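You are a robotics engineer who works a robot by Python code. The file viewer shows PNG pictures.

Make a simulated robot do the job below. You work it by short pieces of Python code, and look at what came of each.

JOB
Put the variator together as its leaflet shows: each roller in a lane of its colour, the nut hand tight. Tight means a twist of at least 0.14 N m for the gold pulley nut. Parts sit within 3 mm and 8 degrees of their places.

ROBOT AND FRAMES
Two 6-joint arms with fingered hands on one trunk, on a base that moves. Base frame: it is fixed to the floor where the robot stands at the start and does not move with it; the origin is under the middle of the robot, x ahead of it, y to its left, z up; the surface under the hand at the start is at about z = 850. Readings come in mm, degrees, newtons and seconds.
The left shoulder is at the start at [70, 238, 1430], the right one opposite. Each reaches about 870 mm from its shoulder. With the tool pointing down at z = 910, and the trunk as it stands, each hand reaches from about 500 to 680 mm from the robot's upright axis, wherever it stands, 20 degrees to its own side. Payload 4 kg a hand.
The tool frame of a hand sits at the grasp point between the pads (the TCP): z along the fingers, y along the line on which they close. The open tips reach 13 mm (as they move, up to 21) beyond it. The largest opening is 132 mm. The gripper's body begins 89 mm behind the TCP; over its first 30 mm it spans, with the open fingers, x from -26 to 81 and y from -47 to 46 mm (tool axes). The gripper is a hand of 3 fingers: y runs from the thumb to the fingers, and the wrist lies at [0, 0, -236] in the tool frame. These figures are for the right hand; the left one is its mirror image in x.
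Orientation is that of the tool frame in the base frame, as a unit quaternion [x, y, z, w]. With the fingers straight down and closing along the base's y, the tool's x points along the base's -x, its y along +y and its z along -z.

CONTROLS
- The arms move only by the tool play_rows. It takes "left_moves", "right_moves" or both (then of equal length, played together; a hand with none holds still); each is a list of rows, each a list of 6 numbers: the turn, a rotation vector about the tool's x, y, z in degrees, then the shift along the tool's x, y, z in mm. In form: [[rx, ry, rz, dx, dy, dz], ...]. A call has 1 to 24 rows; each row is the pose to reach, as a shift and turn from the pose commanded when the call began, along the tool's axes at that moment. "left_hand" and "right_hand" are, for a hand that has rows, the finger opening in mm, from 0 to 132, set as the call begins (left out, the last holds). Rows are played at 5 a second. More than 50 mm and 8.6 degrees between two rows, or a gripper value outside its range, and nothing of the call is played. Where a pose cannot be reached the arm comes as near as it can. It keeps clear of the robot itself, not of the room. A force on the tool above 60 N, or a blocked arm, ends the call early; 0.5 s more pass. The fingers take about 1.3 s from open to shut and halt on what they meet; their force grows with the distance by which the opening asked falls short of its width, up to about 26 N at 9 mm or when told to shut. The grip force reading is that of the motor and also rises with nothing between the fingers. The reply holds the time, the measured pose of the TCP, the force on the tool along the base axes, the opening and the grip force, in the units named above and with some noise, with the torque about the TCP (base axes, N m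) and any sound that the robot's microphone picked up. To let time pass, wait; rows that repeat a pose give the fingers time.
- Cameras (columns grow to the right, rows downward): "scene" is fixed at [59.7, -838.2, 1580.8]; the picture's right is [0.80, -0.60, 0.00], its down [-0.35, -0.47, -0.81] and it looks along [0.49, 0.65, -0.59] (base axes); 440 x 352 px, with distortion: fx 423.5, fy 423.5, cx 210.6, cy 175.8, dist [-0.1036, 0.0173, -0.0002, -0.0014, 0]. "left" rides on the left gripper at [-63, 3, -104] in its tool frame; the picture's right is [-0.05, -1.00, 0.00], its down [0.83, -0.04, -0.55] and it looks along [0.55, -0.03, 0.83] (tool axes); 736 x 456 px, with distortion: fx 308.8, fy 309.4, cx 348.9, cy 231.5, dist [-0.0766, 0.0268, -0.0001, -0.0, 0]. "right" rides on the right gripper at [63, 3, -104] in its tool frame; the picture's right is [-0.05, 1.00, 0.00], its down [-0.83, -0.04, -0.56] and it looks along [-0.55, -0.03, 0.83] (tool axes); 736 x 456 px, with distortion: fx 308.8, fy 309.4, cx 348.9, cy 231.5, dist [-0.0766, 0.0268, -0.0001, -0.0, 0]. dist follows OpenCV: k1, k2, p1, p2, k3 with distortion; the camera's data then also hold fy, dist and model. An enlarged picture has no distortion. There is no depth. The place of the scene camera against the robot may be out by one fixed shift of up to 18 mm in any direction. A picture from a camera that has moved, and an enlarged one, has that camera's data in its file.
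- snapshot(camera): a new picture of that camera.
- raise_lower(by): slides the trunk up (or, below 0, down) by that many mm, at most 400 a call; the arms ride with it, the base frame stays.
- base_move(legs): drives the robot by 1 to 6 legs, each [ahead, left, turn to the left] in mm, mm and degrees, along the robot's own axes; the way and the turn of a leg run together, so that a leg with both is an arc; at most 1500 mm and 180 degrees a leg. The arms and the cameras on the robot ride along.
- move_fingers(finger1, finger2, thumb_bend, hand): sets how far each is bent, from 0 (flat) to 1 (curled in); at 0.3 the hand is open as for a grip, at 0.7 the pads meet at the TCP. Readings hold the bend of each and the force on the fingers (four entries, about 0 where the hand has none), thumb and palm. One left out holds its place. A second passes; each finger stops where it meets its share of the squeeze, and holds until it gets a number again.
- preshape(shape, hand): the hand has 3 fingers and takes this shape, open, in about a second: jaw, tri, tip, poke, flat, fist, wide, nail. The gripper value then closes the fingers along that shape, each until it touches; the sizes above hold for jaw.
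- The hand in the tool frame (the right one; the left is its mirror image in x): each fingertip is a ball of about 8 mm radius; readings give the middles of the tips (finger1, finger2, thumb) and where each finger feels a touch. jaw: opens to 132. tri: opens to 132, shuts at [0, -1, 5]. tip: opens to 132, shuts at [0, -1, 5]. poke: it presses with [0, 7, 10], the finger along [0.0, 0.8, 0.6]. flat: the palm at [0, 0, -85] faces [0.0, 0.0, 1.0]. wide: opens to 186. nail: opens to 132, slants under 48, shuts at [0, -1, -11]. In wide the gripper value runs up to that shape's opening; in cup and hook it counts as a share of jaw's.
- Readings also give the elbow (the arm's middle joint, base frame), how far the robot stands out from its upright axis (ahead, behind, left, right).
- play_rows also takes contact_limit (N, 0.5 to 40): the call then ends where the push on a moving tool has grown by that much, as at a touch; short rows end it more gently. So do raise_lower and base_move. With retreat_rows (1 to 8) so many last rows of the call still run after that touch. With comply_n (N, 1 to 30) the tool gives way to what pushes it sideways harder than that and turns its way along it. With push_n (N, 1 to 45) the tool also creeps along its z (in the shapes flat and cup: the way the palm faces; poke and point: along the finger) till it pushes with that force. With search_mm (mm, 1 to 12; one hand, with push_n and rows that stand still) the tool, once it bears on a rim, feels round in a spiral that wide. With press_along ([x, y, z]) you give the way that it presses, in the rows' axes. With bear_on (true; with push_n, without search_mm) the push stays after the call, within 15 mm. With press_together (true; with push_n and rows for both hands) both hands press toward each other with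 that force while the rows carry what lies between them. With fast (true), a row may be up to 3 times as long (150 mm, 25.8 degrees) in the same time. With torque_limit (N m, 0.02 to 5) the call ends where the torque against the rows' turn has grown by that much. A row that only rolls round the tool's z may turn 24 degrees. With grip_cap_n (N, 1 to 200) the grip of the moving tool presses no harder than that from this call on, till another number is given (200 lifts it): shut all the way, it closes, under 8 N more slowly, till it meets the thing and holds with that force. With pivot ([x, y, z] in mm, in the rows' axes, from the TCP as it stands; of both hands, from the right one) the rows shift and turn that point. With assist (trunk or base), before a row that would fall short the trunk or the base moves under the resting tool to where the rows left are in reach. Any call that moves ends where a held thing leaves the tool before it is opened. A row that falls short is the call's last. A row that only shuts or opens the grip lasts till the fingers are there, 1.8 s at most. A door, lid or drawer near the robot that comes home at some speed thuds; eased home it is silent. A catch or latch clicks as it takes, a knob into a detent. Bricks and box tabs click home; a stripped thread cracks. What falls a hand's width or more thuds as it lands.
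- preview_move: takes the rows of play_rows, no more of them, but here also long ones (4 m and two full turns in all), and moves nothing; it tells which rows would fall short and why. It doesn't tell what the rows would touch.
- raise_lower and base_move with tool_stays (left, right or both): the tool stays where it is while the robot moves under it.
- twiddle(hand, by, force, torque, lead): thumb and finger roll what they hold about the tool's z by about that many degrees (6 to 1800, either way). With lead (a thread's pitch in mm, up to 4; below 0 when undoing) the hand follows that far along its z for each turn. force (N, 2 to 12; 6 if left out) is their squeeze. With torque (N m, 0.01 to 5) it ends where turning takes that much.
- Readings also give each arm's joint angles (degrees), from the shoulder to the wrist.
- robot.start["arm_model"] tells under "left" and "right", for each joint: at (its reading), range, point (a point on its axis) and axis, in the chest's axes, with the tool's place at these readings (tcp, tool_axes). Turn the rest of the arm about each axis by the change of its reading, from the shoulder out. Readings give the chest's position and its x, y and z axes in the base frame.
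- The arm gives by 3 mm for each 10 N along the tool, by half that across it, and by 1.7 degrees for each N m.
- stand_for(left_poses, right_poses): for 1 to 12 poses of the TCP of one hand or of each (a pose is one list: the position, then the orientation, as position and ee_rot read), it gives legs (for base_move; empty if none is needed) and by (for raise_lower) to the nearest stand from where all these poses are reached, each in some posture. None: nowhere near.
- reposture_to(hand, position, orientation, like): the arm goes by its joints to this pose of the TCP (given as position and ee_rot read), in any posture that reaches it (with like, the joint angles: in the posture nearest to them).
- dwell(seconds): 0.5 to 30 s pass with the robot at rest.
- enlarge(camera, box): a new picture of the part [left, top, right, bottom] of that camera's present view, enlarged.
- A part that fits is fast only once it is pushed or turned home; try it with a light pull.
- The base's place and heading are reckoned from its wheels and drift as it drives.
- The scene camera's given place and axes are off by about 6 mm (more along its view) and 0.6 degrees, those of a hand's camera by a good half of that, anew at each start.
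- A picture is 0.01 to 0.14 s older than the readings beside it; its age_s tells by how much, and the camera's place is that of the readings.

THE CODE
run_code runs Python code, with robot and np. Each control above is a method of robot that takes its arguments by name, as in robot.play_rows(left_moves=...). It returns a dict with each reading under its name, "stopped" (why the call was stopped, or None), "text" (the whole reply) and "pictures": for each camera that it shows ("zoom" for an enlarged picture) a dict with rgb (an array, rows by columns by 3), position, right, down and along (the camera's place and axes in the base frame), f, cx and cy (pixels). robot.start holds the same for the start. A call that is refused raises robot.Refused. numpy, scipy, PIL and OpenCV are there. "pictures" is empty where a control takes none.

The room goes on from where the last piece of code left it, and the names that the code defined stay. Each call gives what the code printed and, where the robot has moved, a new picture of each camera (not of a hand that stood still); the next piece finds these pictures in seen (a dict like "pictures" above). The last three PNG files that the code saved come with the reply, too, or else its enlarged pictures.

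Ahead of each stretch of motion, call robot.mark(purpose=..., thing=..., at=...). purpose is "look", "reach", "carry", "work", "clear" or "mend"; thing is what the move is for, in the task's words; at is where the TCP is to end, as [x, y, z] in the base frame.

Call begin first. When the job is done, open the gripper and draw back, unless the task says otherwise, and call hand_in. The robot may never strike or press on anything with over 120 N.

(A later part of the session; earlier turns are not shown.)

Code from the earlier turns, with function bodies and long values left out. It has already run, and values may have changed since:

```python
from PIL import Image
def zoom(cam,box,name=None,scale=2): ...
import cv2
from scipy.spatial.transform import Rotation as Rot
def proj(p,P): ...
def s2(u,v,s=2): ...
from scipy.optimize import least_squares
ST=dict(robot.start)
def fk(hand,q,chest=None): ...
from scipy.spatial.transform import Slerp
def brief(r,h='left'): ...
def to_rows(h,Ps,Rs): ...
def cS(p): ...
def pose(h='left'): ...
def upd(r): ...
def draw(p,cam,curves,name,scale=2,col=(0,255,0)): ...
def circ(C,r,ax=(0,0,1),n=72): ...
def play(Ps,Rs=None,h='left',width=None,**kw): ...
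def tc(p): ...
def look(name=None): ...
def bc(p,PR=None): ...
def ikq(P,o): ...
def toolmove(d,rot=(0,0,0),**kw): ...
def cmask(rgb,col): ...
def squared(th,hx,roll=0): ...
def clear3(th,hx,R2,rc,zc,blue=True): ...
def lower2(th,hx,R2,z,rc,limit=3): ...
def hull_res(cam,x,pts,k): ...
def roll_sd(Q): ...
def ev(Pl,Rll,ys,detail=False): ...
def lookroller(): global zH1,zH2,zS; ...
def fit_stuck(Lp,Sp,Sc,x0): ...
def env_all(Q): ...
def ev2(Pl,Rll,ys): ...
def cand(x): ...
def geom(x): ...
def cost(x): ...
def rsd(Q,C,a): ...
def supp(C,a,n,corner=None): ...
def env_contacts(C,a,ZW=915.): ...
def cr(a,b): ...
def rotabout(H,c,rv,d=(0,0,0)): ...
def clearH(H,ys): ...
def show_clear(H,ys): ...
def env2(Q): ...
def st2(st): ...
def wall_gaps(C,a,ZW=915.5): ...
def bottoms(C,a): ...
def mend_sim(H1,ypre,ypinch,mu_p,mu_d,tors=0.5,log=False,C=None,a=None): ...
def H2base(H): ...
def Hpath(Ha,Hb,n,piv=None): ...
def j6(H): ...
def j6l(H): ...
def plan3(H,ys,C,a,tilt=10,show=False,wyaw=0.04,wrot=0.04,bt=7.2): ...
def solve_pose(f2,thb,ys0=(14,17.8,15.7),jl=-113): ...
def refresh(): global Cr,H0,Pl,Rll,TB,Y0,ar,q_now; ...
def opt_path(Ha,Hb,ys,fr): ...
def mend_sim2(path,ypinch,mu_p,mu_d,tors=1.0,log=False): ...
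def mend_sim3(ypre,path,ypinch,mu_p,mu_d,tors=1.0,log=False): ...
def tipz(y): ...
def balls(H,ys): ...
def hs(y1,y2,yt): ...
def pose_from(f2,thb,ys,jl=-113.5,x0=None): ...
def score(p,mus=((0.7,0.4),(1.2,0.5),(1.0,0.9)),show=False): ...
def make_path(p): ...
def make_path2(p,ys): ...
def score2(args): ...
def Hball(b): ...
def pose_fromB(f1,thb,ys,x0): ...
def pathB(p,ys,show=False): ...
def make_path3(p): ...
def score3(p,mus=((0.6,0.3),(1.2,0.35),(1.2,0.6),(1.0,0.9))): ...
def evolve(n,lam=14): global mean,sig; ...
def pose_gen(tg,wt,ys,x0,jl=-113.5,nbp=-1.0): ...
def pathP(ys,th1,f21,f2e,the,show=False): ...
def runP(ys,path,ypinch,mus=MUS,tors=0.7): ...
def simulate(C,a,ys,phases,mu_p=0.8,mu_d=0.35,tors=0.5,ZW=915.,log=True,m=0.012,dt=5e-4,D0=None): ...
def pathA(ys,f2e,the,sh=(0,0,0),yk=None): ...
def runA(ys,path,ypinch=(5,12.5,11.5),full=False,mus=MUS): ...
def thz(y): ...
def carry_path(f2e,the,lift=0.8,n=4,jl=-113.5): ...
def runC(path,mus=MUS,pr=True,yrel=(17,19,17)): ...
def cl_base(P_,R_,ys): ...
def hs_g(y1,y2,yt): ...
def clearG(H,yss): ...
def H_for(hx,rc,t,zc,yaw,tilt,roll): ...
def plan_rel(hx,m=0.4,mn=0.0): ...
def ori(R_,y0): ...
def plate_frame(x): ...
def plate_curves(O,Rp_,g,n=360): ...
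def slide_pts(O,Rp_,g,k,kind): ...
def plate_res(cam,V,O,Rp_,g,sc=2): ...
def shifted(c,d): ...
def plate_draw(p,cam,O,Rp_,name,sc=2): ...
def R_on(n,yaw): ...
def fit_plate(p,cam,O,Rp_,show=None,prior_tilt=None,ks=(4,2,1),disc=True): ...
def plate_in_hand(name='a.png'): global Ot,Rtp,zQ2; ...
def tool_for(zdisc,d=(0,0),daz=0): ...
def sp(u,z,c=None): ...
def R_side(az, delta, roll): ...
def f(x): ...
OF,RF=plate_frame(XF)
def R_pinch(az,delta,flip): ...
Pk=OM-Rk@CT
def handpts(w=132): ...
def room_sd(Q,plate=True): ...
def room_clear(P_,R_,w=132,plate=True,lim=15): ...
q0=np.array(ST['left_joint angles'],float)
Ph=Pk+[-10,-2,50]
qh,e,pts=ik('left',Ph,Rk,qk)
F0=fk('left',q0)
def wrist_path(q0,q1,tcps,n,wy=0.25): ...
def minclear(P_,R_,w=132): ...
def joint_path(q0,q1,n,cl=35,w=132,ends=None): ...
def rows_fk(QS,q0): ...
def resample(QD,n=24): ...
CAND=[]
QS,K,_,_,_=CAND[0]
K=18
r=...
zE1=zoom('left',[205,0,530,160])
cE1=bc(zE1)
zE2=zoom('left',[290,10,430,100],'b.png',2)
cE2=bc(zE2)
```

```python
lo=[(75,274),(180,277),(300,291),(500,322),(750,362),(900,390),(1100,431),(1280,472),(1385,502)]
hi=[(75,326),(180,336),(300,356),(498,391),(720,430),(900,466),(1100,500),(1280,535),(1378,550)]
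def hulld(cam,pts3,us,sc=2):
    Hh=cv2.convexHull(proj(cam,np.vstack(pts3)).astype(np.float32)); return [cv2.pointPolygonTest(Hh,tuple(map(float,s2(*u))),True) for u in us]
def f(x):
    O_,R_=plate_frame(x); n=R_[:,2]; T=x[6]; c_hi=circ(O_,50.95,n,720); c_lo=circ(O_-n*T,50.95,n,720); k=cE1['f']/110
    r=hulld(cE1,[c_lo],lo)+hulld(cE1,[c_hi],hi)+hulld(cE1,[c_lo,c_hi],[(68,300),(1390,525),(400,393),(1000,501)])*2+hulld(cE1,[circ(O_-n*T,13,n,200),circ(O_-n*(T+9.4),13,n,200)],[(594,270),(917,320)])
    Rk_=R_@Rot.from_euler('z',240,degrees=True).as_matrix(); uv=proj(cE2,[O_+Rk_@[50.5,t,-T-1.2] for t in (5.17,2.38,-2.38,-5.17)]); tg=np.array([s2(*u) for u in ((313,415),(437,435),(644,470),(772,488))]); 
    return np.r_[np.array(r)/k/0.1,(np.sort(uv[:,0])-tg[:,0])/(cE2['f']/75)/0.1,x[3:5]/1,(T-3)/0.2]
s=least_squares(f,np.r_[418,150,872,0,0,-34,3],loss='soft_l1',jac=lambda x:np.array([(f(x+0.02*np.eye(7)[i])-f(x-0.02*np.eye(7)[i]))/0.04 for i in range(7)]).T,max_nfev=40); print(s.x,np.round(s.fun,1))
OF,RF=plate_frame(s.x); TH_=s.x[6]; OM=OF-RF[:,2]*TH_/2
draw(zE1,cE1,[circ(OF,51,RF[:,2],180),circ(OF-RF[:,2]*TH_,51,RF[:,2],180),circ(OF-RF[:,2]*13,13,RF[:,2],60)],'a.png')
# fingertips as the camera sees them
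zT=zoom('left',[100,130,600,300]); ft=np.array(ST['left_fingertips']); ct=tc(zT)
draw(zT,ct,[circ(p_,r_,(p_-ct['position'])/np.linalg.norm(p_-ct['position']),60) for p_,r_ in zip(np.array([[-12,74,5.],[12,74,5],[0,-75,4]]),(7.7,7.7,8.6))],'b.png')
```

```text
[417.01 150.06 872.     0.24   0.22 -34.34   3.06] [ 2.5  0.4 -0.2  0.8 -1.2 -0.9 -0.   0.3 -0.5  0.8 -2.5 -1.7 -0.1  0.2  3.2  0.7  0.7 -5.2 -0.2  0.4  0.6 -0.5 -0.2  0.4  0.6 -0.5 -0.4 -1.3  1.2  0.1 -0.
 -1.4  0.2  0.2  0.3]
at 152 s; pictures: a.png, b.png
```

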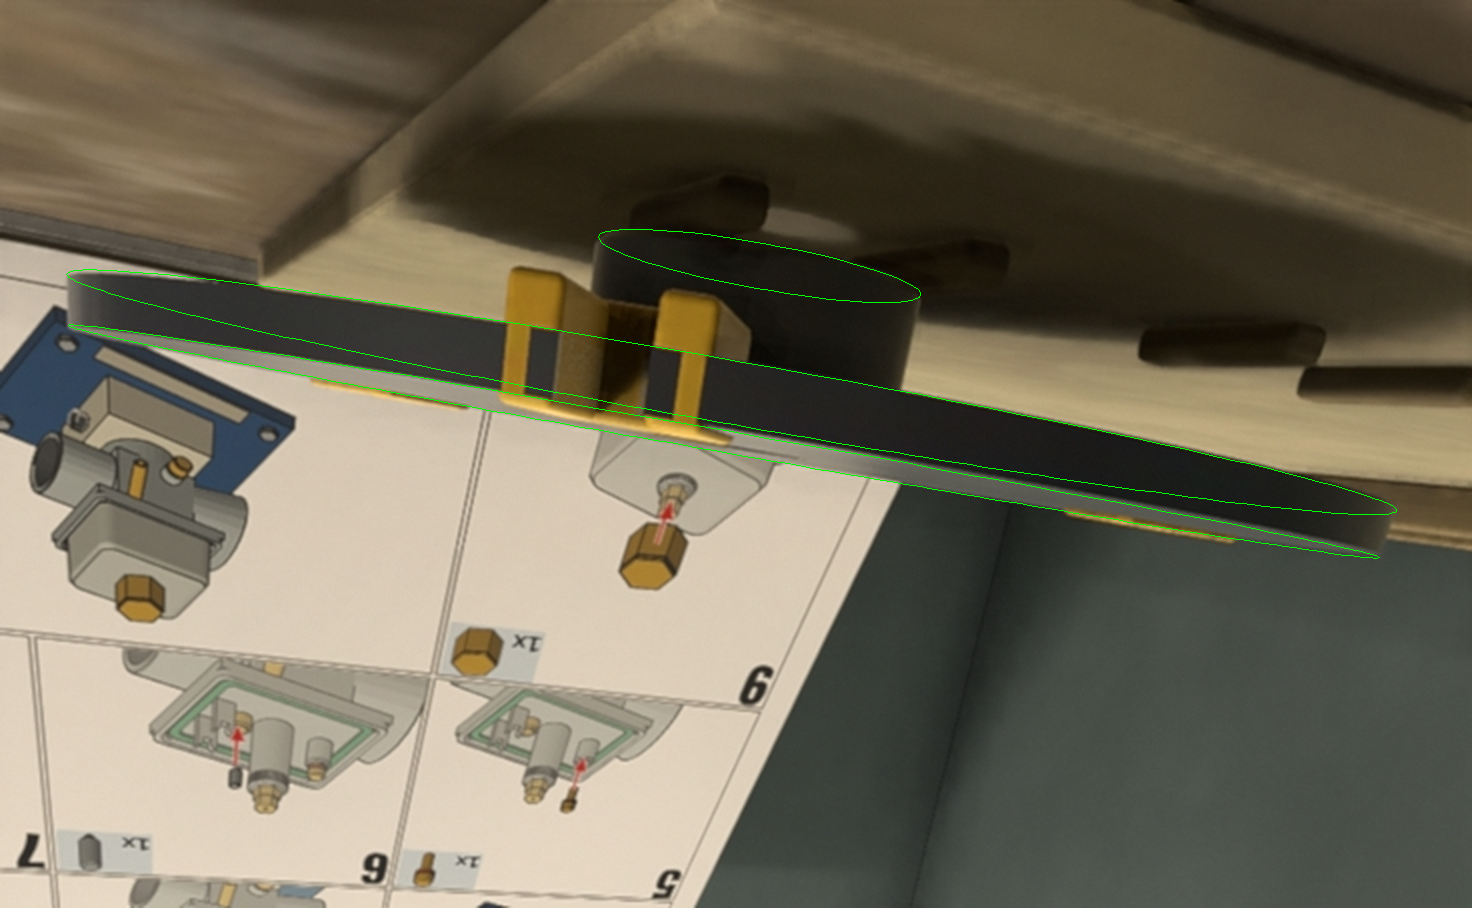

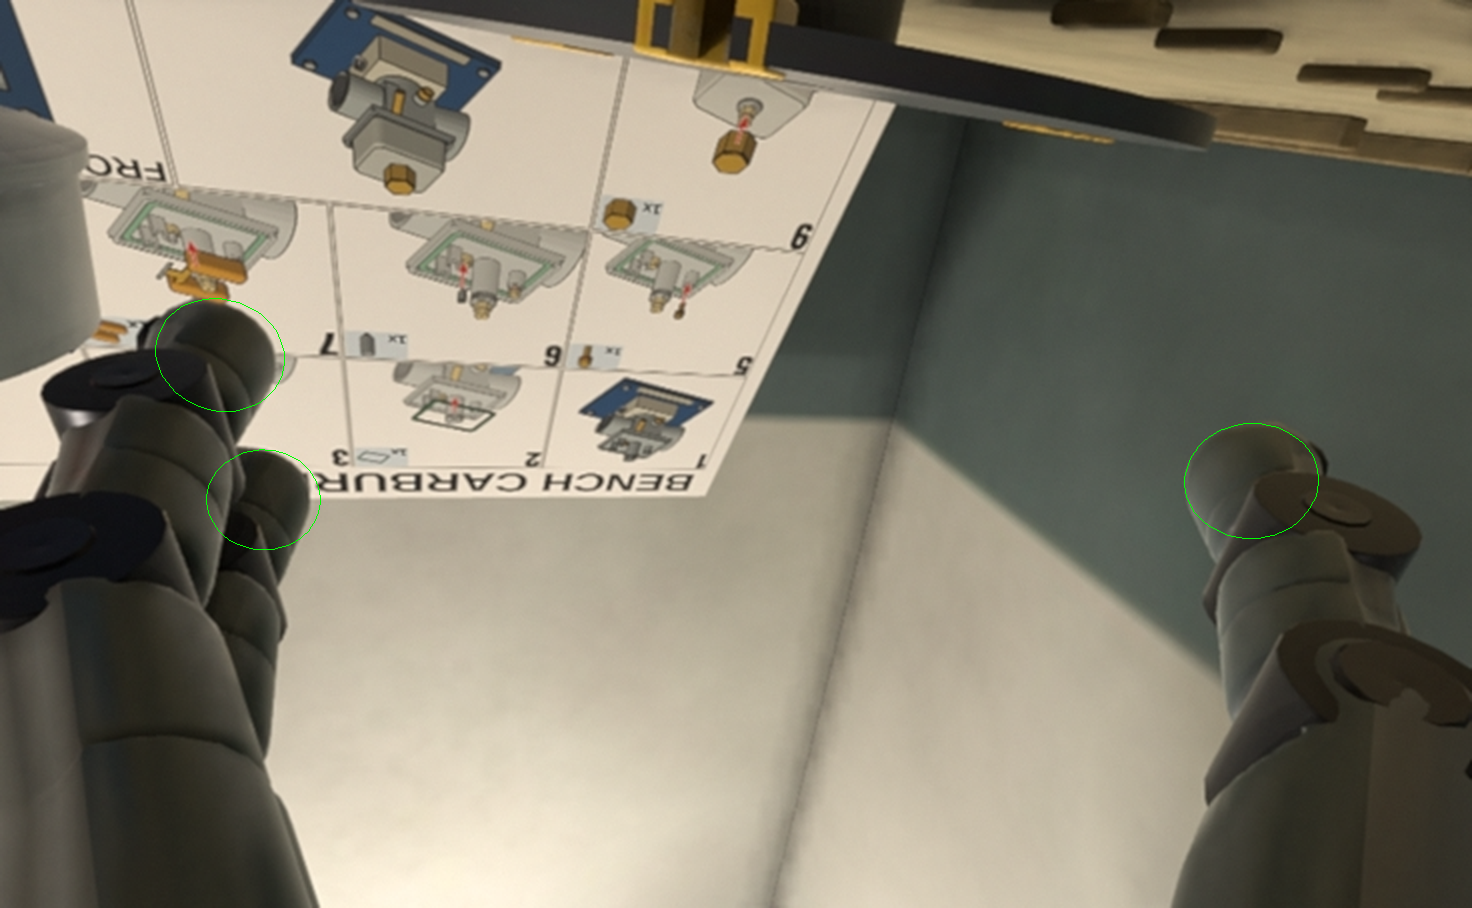

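```python
CT=np.array([-6,0,4.2]); Rk=R_pinch(15,8,0); Pk=OM-Rk@CT; P,Rm=pose(); print(Pk,P,room_clear(Pk,Rk,118))
sl=Slerp([0,1],Rot.from_matrix(np.array([Rm,Rk]))); ws=[(.3,.08),(.7,.3),(.95,.55),(1,.78),(1,.93),(1,1)]
Ps=[P+(Pk-P)*[a,a,b] for a,b in ws]; Rs=[sl(a).as_matrix() for a,b in ws]
tx=robot.preview_move(left_moves=to_rows('left',Ps,Rs))['text'].split('\n')[0]; print(tx)
if 'short' not in tx:
    r=play(Ps,Rs,width=118,contact_limit=3); print(ST['left_fingertips'],ST['left_bend'],ST.get('left_touch'))
    look(); zE3=zoom('left',[120,90,600,330]); cE3=bc(zE3)
    draw(zE3,cE3,[circ(OF,51,RF[:,2],180),circ(OF-RF[:,2]*TH_,51,RF[:,2],180)],'a.png'); zF4=zoom('scene',[66,138,136,194],'b.png',2)
```

```text
[413.62 149.81 876.96] [406.43 150.89 922.74] {'table': 4, 'mat': 5, 'base': 3, 'plate': 8}
every row is in reach
t 155.4 stop None P [411.8 151.3 875.7] yaw -164.3 z [0.957, 0.255, -0.139] F [-0.3, -0.4, 0.3] T [-0.02, -0.01, -0.03] w 116.9 gf 0.1 q [-36.0, 6.8, 0.0, 71.6, 39.3, 49.6, -101.3]
  > left joints allow a turn about the tool's z of: [70.0, -270.0]
[[-12.1, 67.0, 4.9], [12.1, 66.6, 4.6], [-0.3, -67.9, 4.7]] [0.34, 0.34, 0.34] None
at 155 s; pictures: scene, left, a.png, b.png
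```

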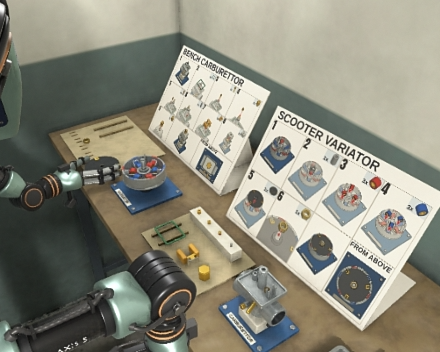

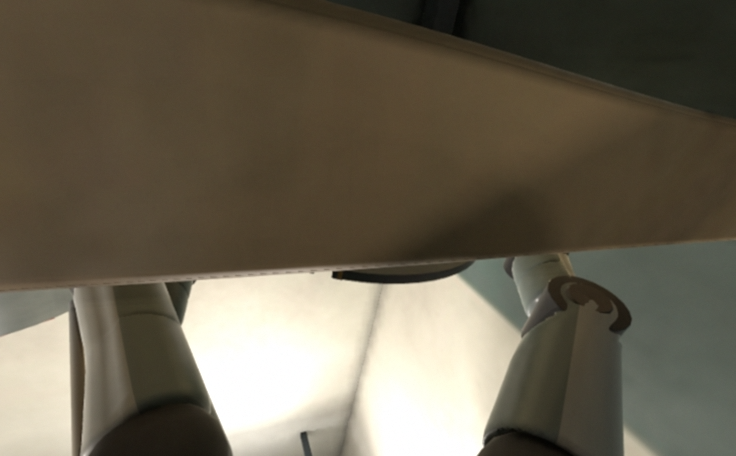

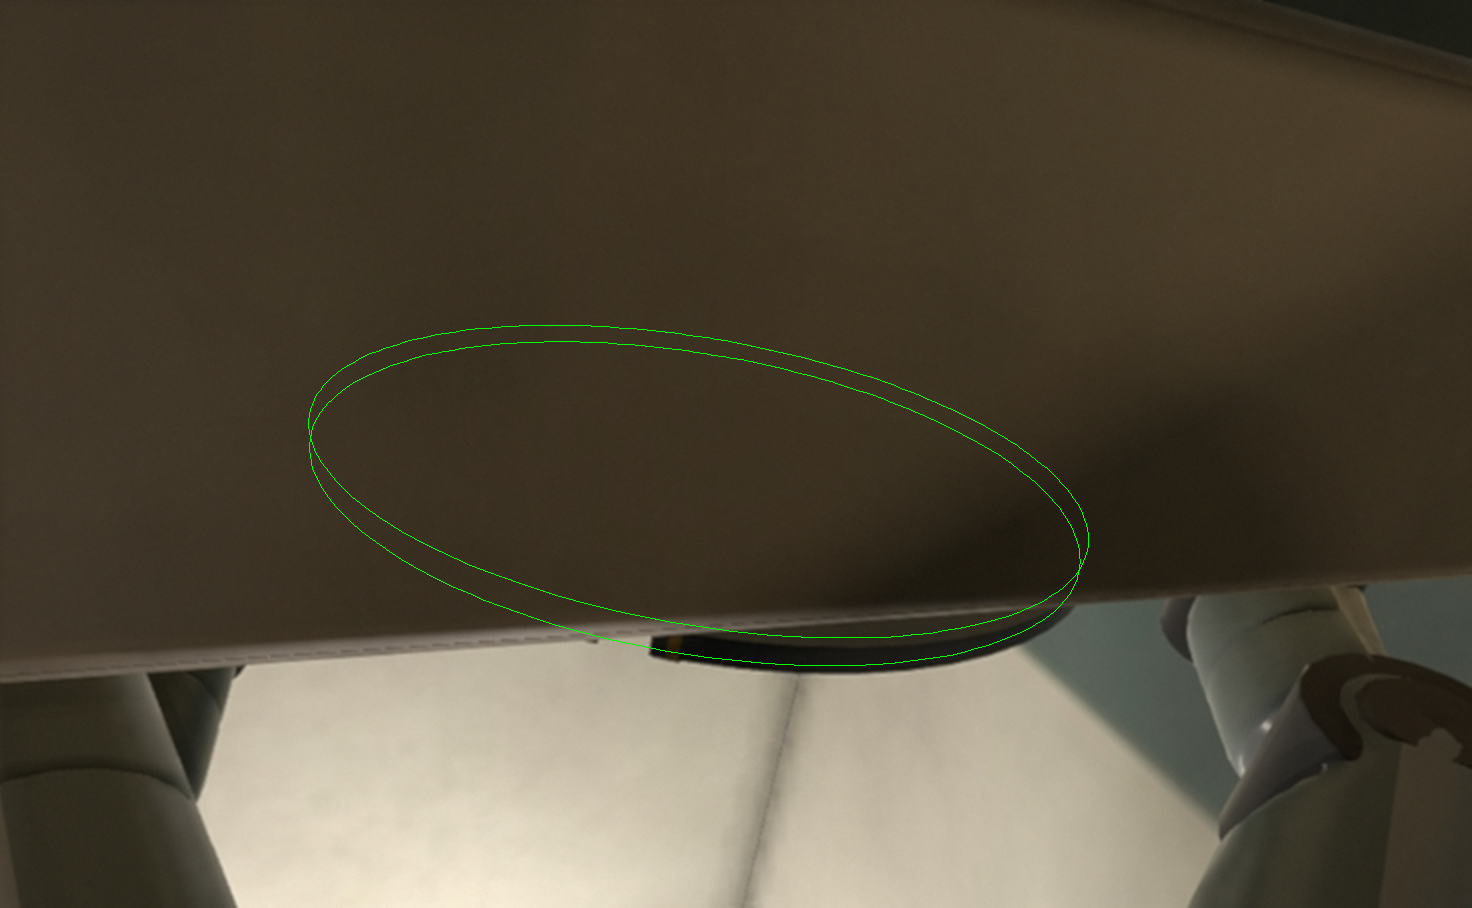

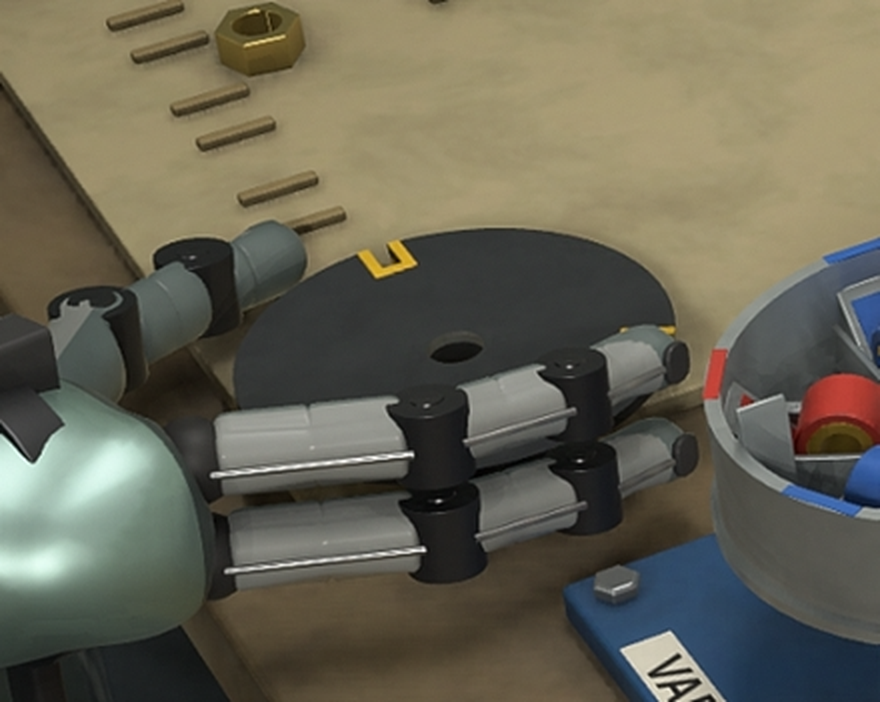

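```python
zE4=zoom('left',[295,235,495,305],'a.png',2); cE4=bc(zE4)
zF5=zoom('scene',[80,148,126,180],'b.png',3)
```

```text
at 155 s; pictures: a.png, b.png
```

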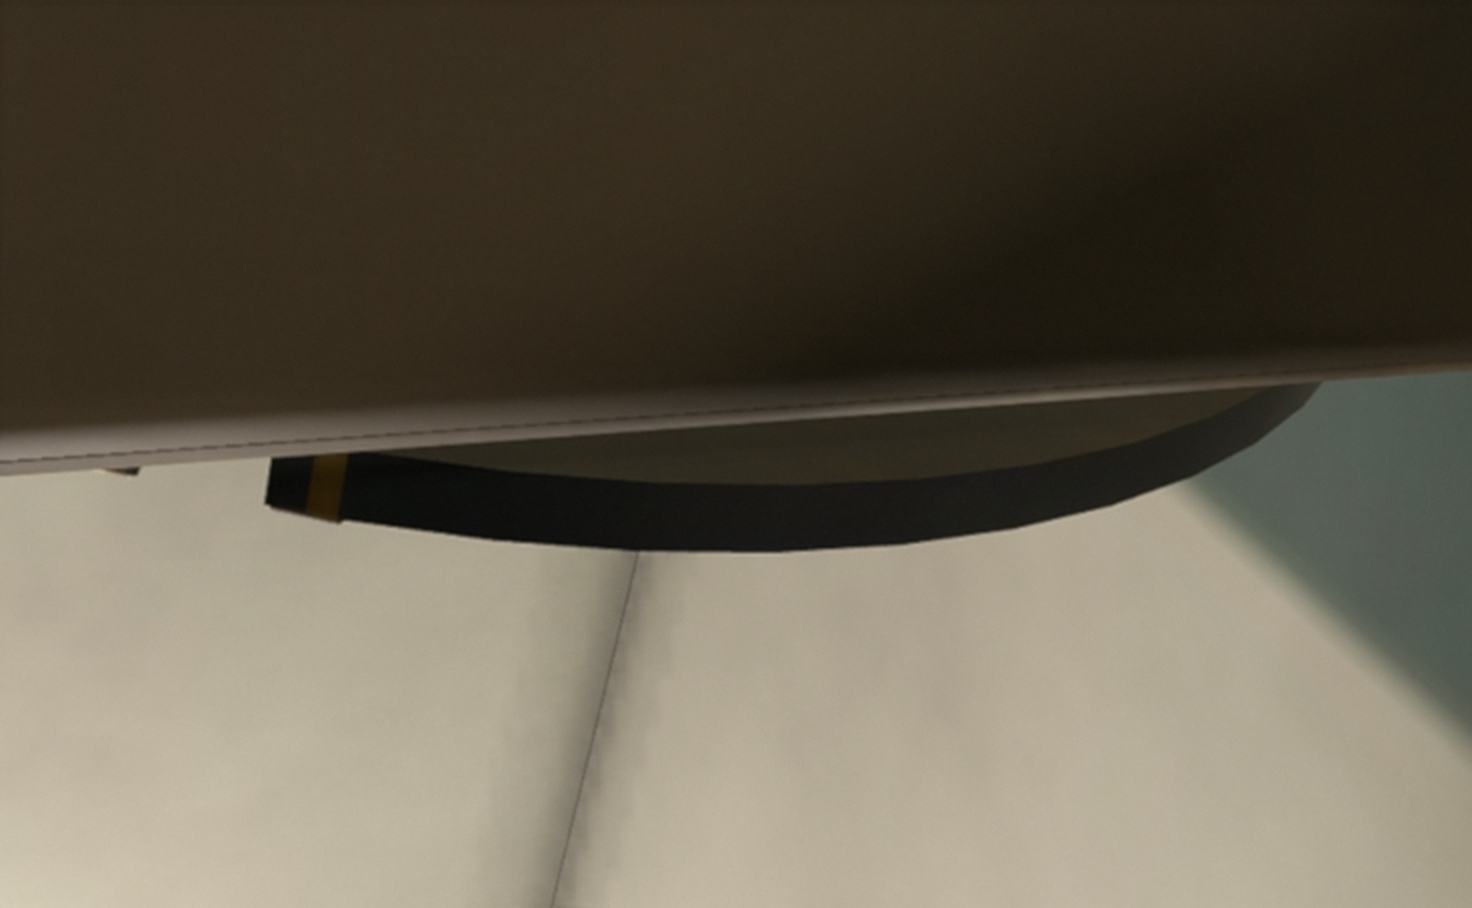

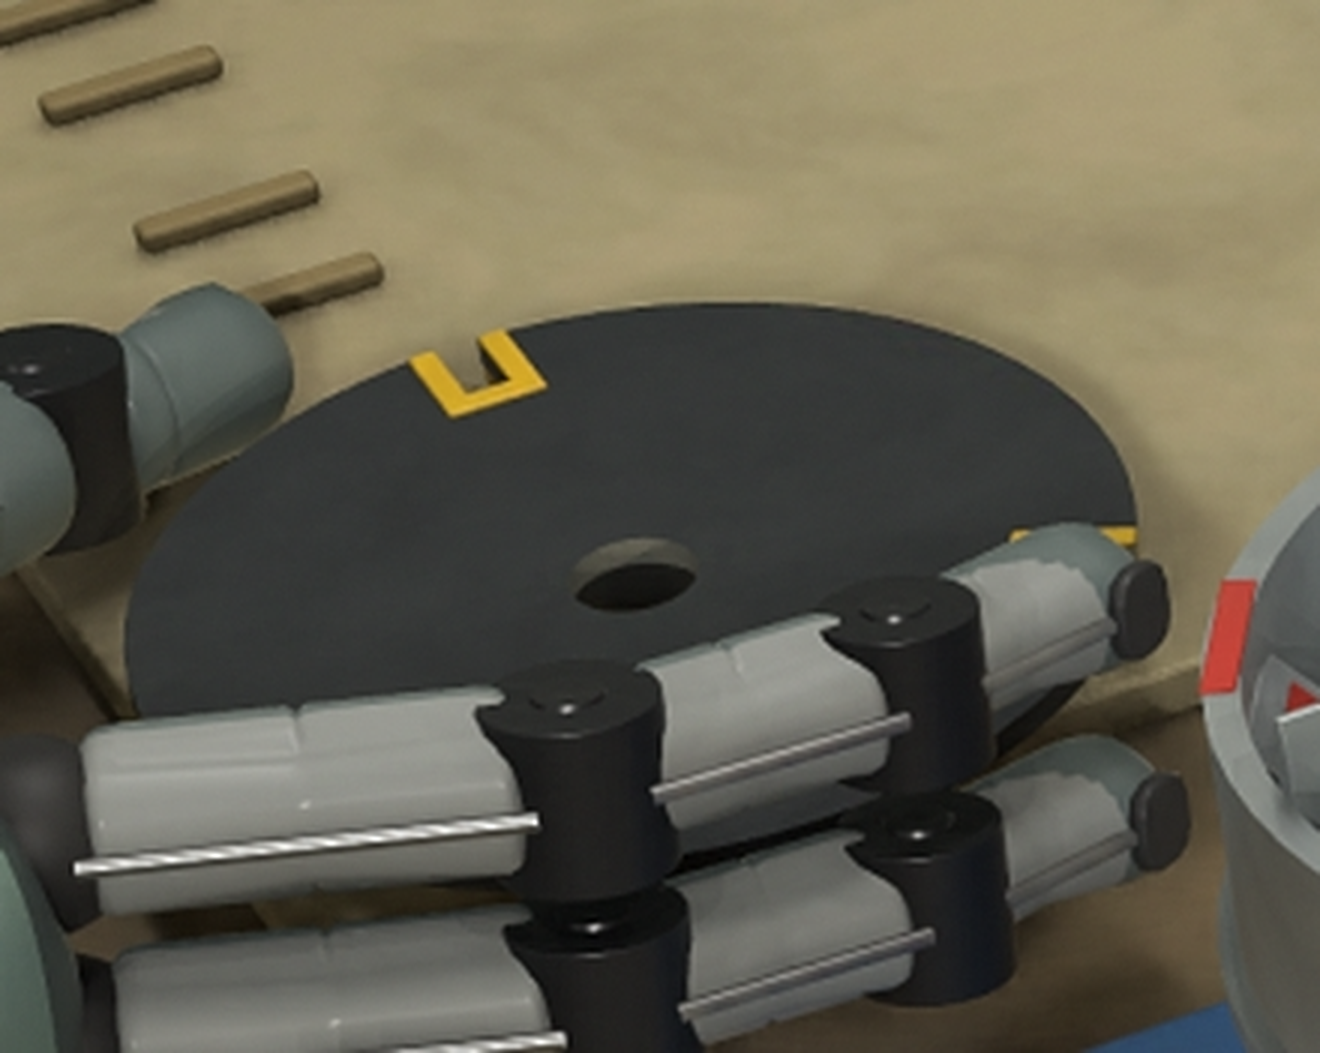

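```python
hi=[(345,520),(500,540),(640,550),(780,552),(900,544),(1020,527),(1110,505),(1190,477),(1255,443),(1303,405)]
lo=[(400,456),(520,473),(660,483),(800,485),(940,479),(1040,465),(1120,446),(1190,420)]
s3=lambda u:((u[0]-1)/3,(u[1]-1)/3)
de=[(125,650),(165,520),(300,410),(620,306),(740,301),(900,320),(1050,395),(1125,490)]; bo=[(570,582),(640,537),(696,570),(625,611)]
bl={2:[(255,300),(288,350),(291,385),(272,425)],1:[(1030,535),(1075,521),(1110,533)],0:[(1045,748),(1090,735),(1130,748),(1148,770)]}
P,Rm=pose(); tips=np.array([[-12,67,4.9],[12,67,4.9],[0,-68,4.2]]); cF5=dict(cS(zF5)); n=RF[:,2]
def f(x):
    c=shifted(cE4,x[:3]); k=c['f']/70; r=hulld(c,[circ(OF,50.95,n,720)],hi)+hulld(c,[circ(OF-n*TH_,50.95,n,720)],lo)
    Rk_=RF@Rot.from_euler('z',240,degrees=True).as_matrix(); uv=proj(c,[OF+Rk_@[50.9,t,0] for t in (2.38,-2.38)]); uv=uv[np.argsort(uv[:,0])]; r+=list((uv-[s2(137,475),s2(265,503)]).ravel()*0.7)
    cs=shifted(cF5,x[3:6]); ks=cs['f']/1270; r2=[]
    for pts,cv in ((de,circ(OF,50.95,n,720)),(bo,circ(OF,6.5,n,200))):
        Hh=proj(cs,cv).astype(np.float32).reshape(-1,1,2); r2+=[cv2.pointPolygonTest(Hh,s3(u),True) for u in pts]
    for j,us in bl.items():
        B=P+x[:3]+Rm@tips[j]; uv=proj(cs,B)[0]; kk=cs['f']/((B-cs['position'])@cs['along']); r2+=[(np.linalg.norm(np.array(s3(u))-uv)-kk*(7.6,7.6,8.5)[j])*0.6 for u in us]
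    return np.r_[np.array(r)/k/0.08,np.array(r2)/ks/0.2,x[:3]/1.5,x[3:6]/3]
s=least_squares(f,np.zeros(6),loss='soft_l1',jac=lambda x:np.array([(f(x+0.02*np.eye(6)[i])-f(x-0.02*np.eye(6)[i]))/0.04 for i in range(6)]).T,max_nfev=40); print(s.x,np.round(s.fun,1))
Pn=P+s.x[:3]; print(Pn,'disc centre in tool',Rm.T@(OM-Pn),'ball heights over the mid plane at contact',[round(float((Pn+Rm@np.array(t_)-OM)@n),2) for t_ in ([-12,57,4.9],[0,-58,4.2])])
```

```text
[ 1.49 -0.48 -0.03 -1.16 -5.33  3.64] [-0.3  0.3  0.5  0.3  0.6  0.7  0.9  0.7  0.6  0.6 -0.8 -1.3 -0.8 -0.6 -1.2 -0.8  0.   1.8 -1.3 -0.4 -1.1  0.2  1.5 -1.1  0.2 -0.9  0.1  0.6  6.   3.9  0.9
 -0.5  0.7 -0.8  1.8  0.2  0.2 -0.2 -2.9 -0.5  0.6  0.   0.7  1.   0.2  1.  -0.3 -0.  -0.4 -1.8  1.2]
[413.97 150.76 875.82] disc centre in tool [-5.04  0.94  3.47] ball heights over the mid plane at contact [-1.06, -1.43]
at 155 s; pictures: none, as the robot has not moved
```

```python
r=toolmove((1.2,0.6,-0.4),contact_limit=3)
look(); zE5=zoom('left',[295,235,495,305],'a.png',2); zF6=zoom('scene',[80,148,126,180],'b.png',3)
def shift_between(p,q,box):
    a=cv2.cvtColor(p['rgb'],cv2.COLOR_RGB2GRAY).astype(np.float32); b=cv2.cvtColor(q['rgb'],cv2.COLOR_RGB2GRAY).astype(np.float32); l,t,r_,b_=box
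    m=cv2.matchTemplate(b,a[t:b_,l:r_],cv2.TM_CCOEFF_NORMED); j,i=np.unravel_index(m.argmax(),m.shape)
    sub=lambda u,v,w:0.5*(u-w)/(u-2*v+w); return i-l+sub(*m[j,i-1:i+2]),j-t+sub(*m[j-1:j+2,i]),float(m.max())
print('scene shift px',shift_between(zF5,zF6,(150,215,390,330)),'px/mm',cF5['f']/1250); print('rim shift',shift_between(zE4,zE5,(120,243,330,290)),cE4['f']/75)
```

```text
t 156.1 stop None P [412.7 150.5 876.5] yaw -164.3 z [0.957, 0.255, -0.139] F [0.5, 0.0, 0.9] T [0.01, 0.03, 0.0] w 116.9 gf 0.1 q [-36.3, 6.7, 0.0, 72.1, 39.4, 49.5, -101.5]
  > left joints allow a turn about the tool's z of: [70.0, -270.0]
scene shift px (np.float64(-1.2018812894821167), np.float64(-0.6595320105552673), 0.9884902834892273) px/mm 3.17752
rim shift (np.float64(12.36915397644043), np.float64(-20.864182725548744), 0.997769832611084) 14.897333333333332
at 156 s; pictures: scene, a.png, b.png
```

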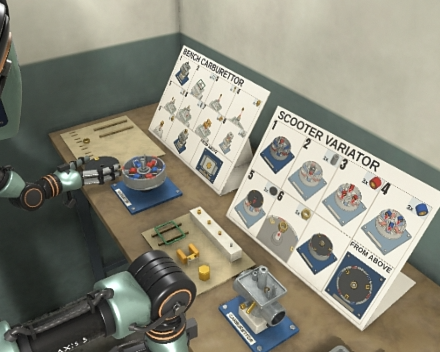

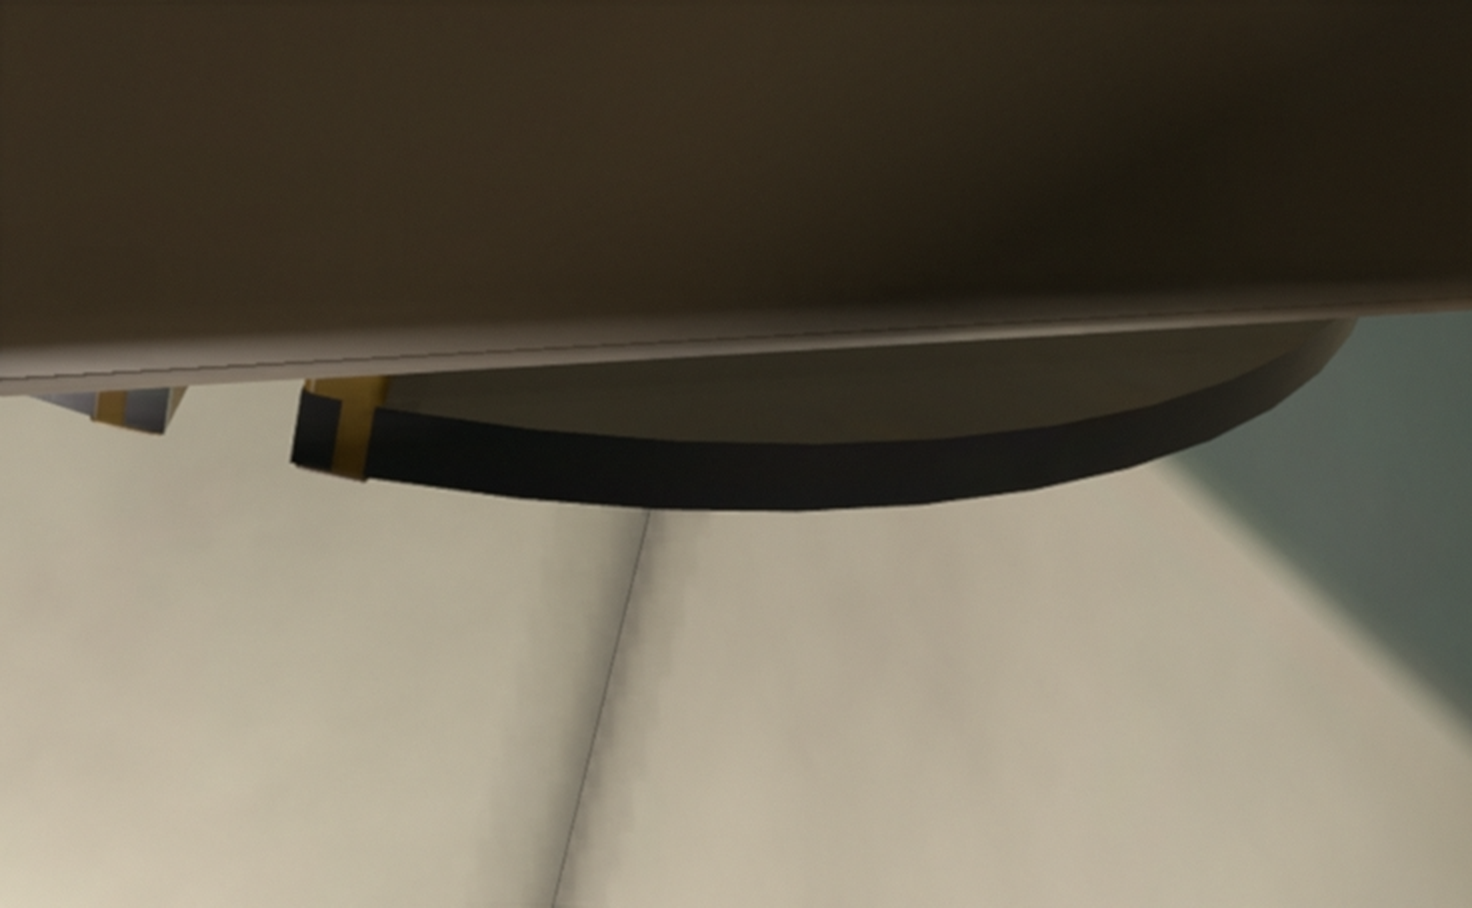

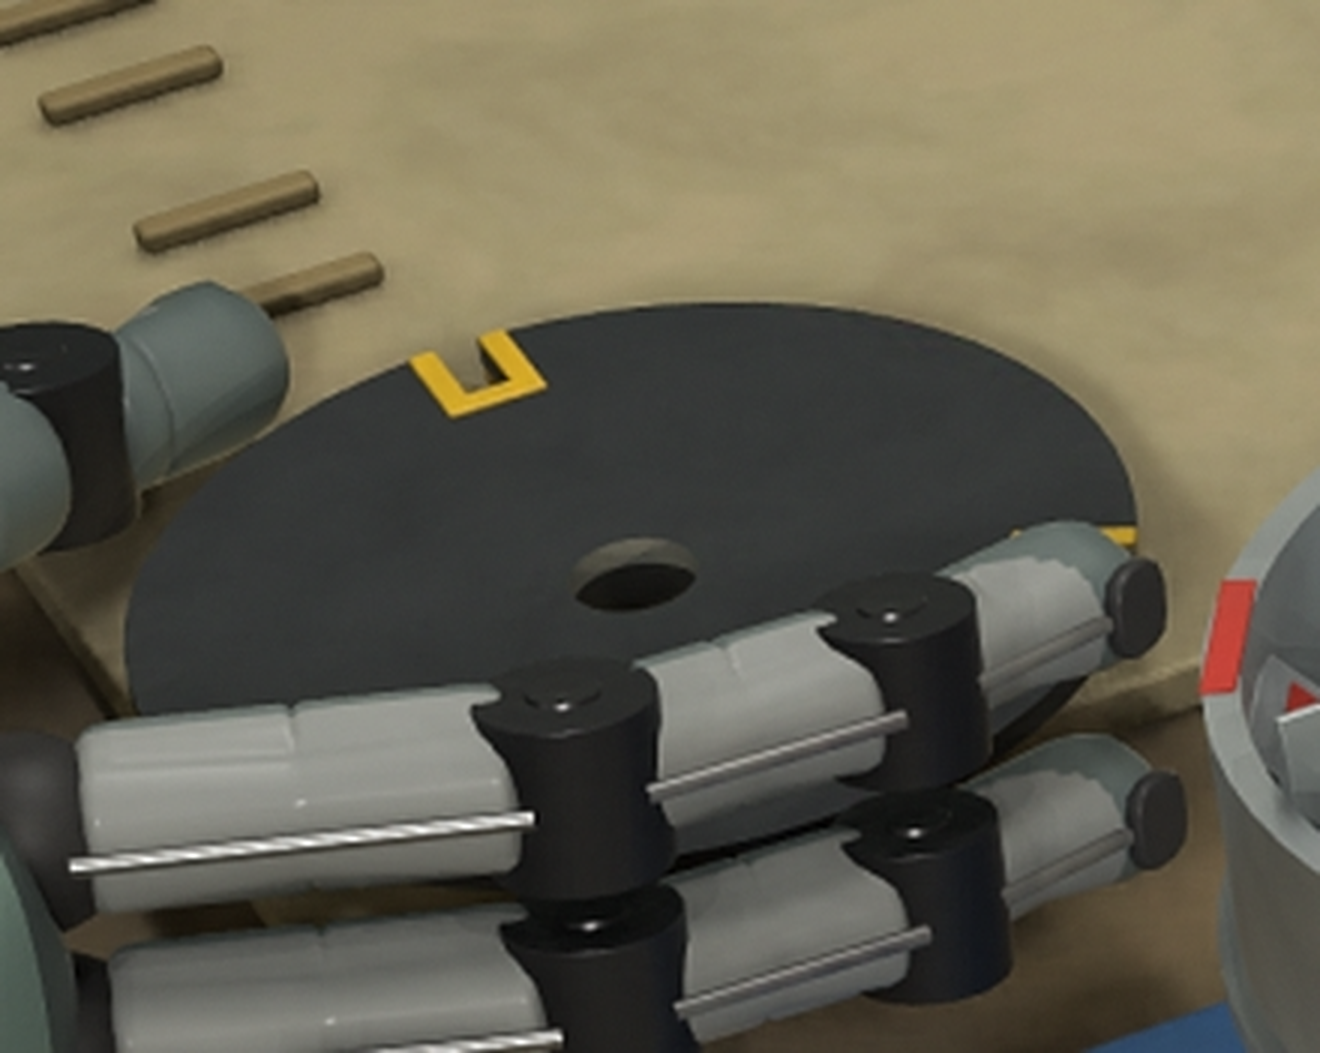

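```python
r=upd(robot.move_fingers(finger1=0.5,thumb_bend=0.5,finger2=0.29,hand='left')); brief(r)
print(ST['left_bend'],ST['left_fingertips'],ST['left_finger forces'],ST.get('left_touch'))
look(); zE5=zoom('left',[295,235,495,305],'a.png',2); zF6=zoom('scene',[80,148,126,180],'b.png',3)
```

```text
t 157.4 stop None P [412.9 150.3 876.7] yaw -164.0 z [0.956, 0.259, -0.141] F [0.3, 0.2, -0.4] T [-0.03, -0.02, -0.02] w 98.5 gf 4.3 q [-36.3, 6.7, 0.0, 72.2, 39.4, 49.5, -101.5]
[0.43, 0.29, 0.37] [[-11.2, 51.9, 8.4], [12.4, 74.8, 4.1], [0.8, -60.5, 5.9]] [5.0, 0.0, 0.0, 0.0, 4.8, 0.0] [[-10.7, 46.8, 7.1], None, [-0.9, -52.7, 4.7]]
at 157 s; pictures: scene, left, a.png, b.png
```

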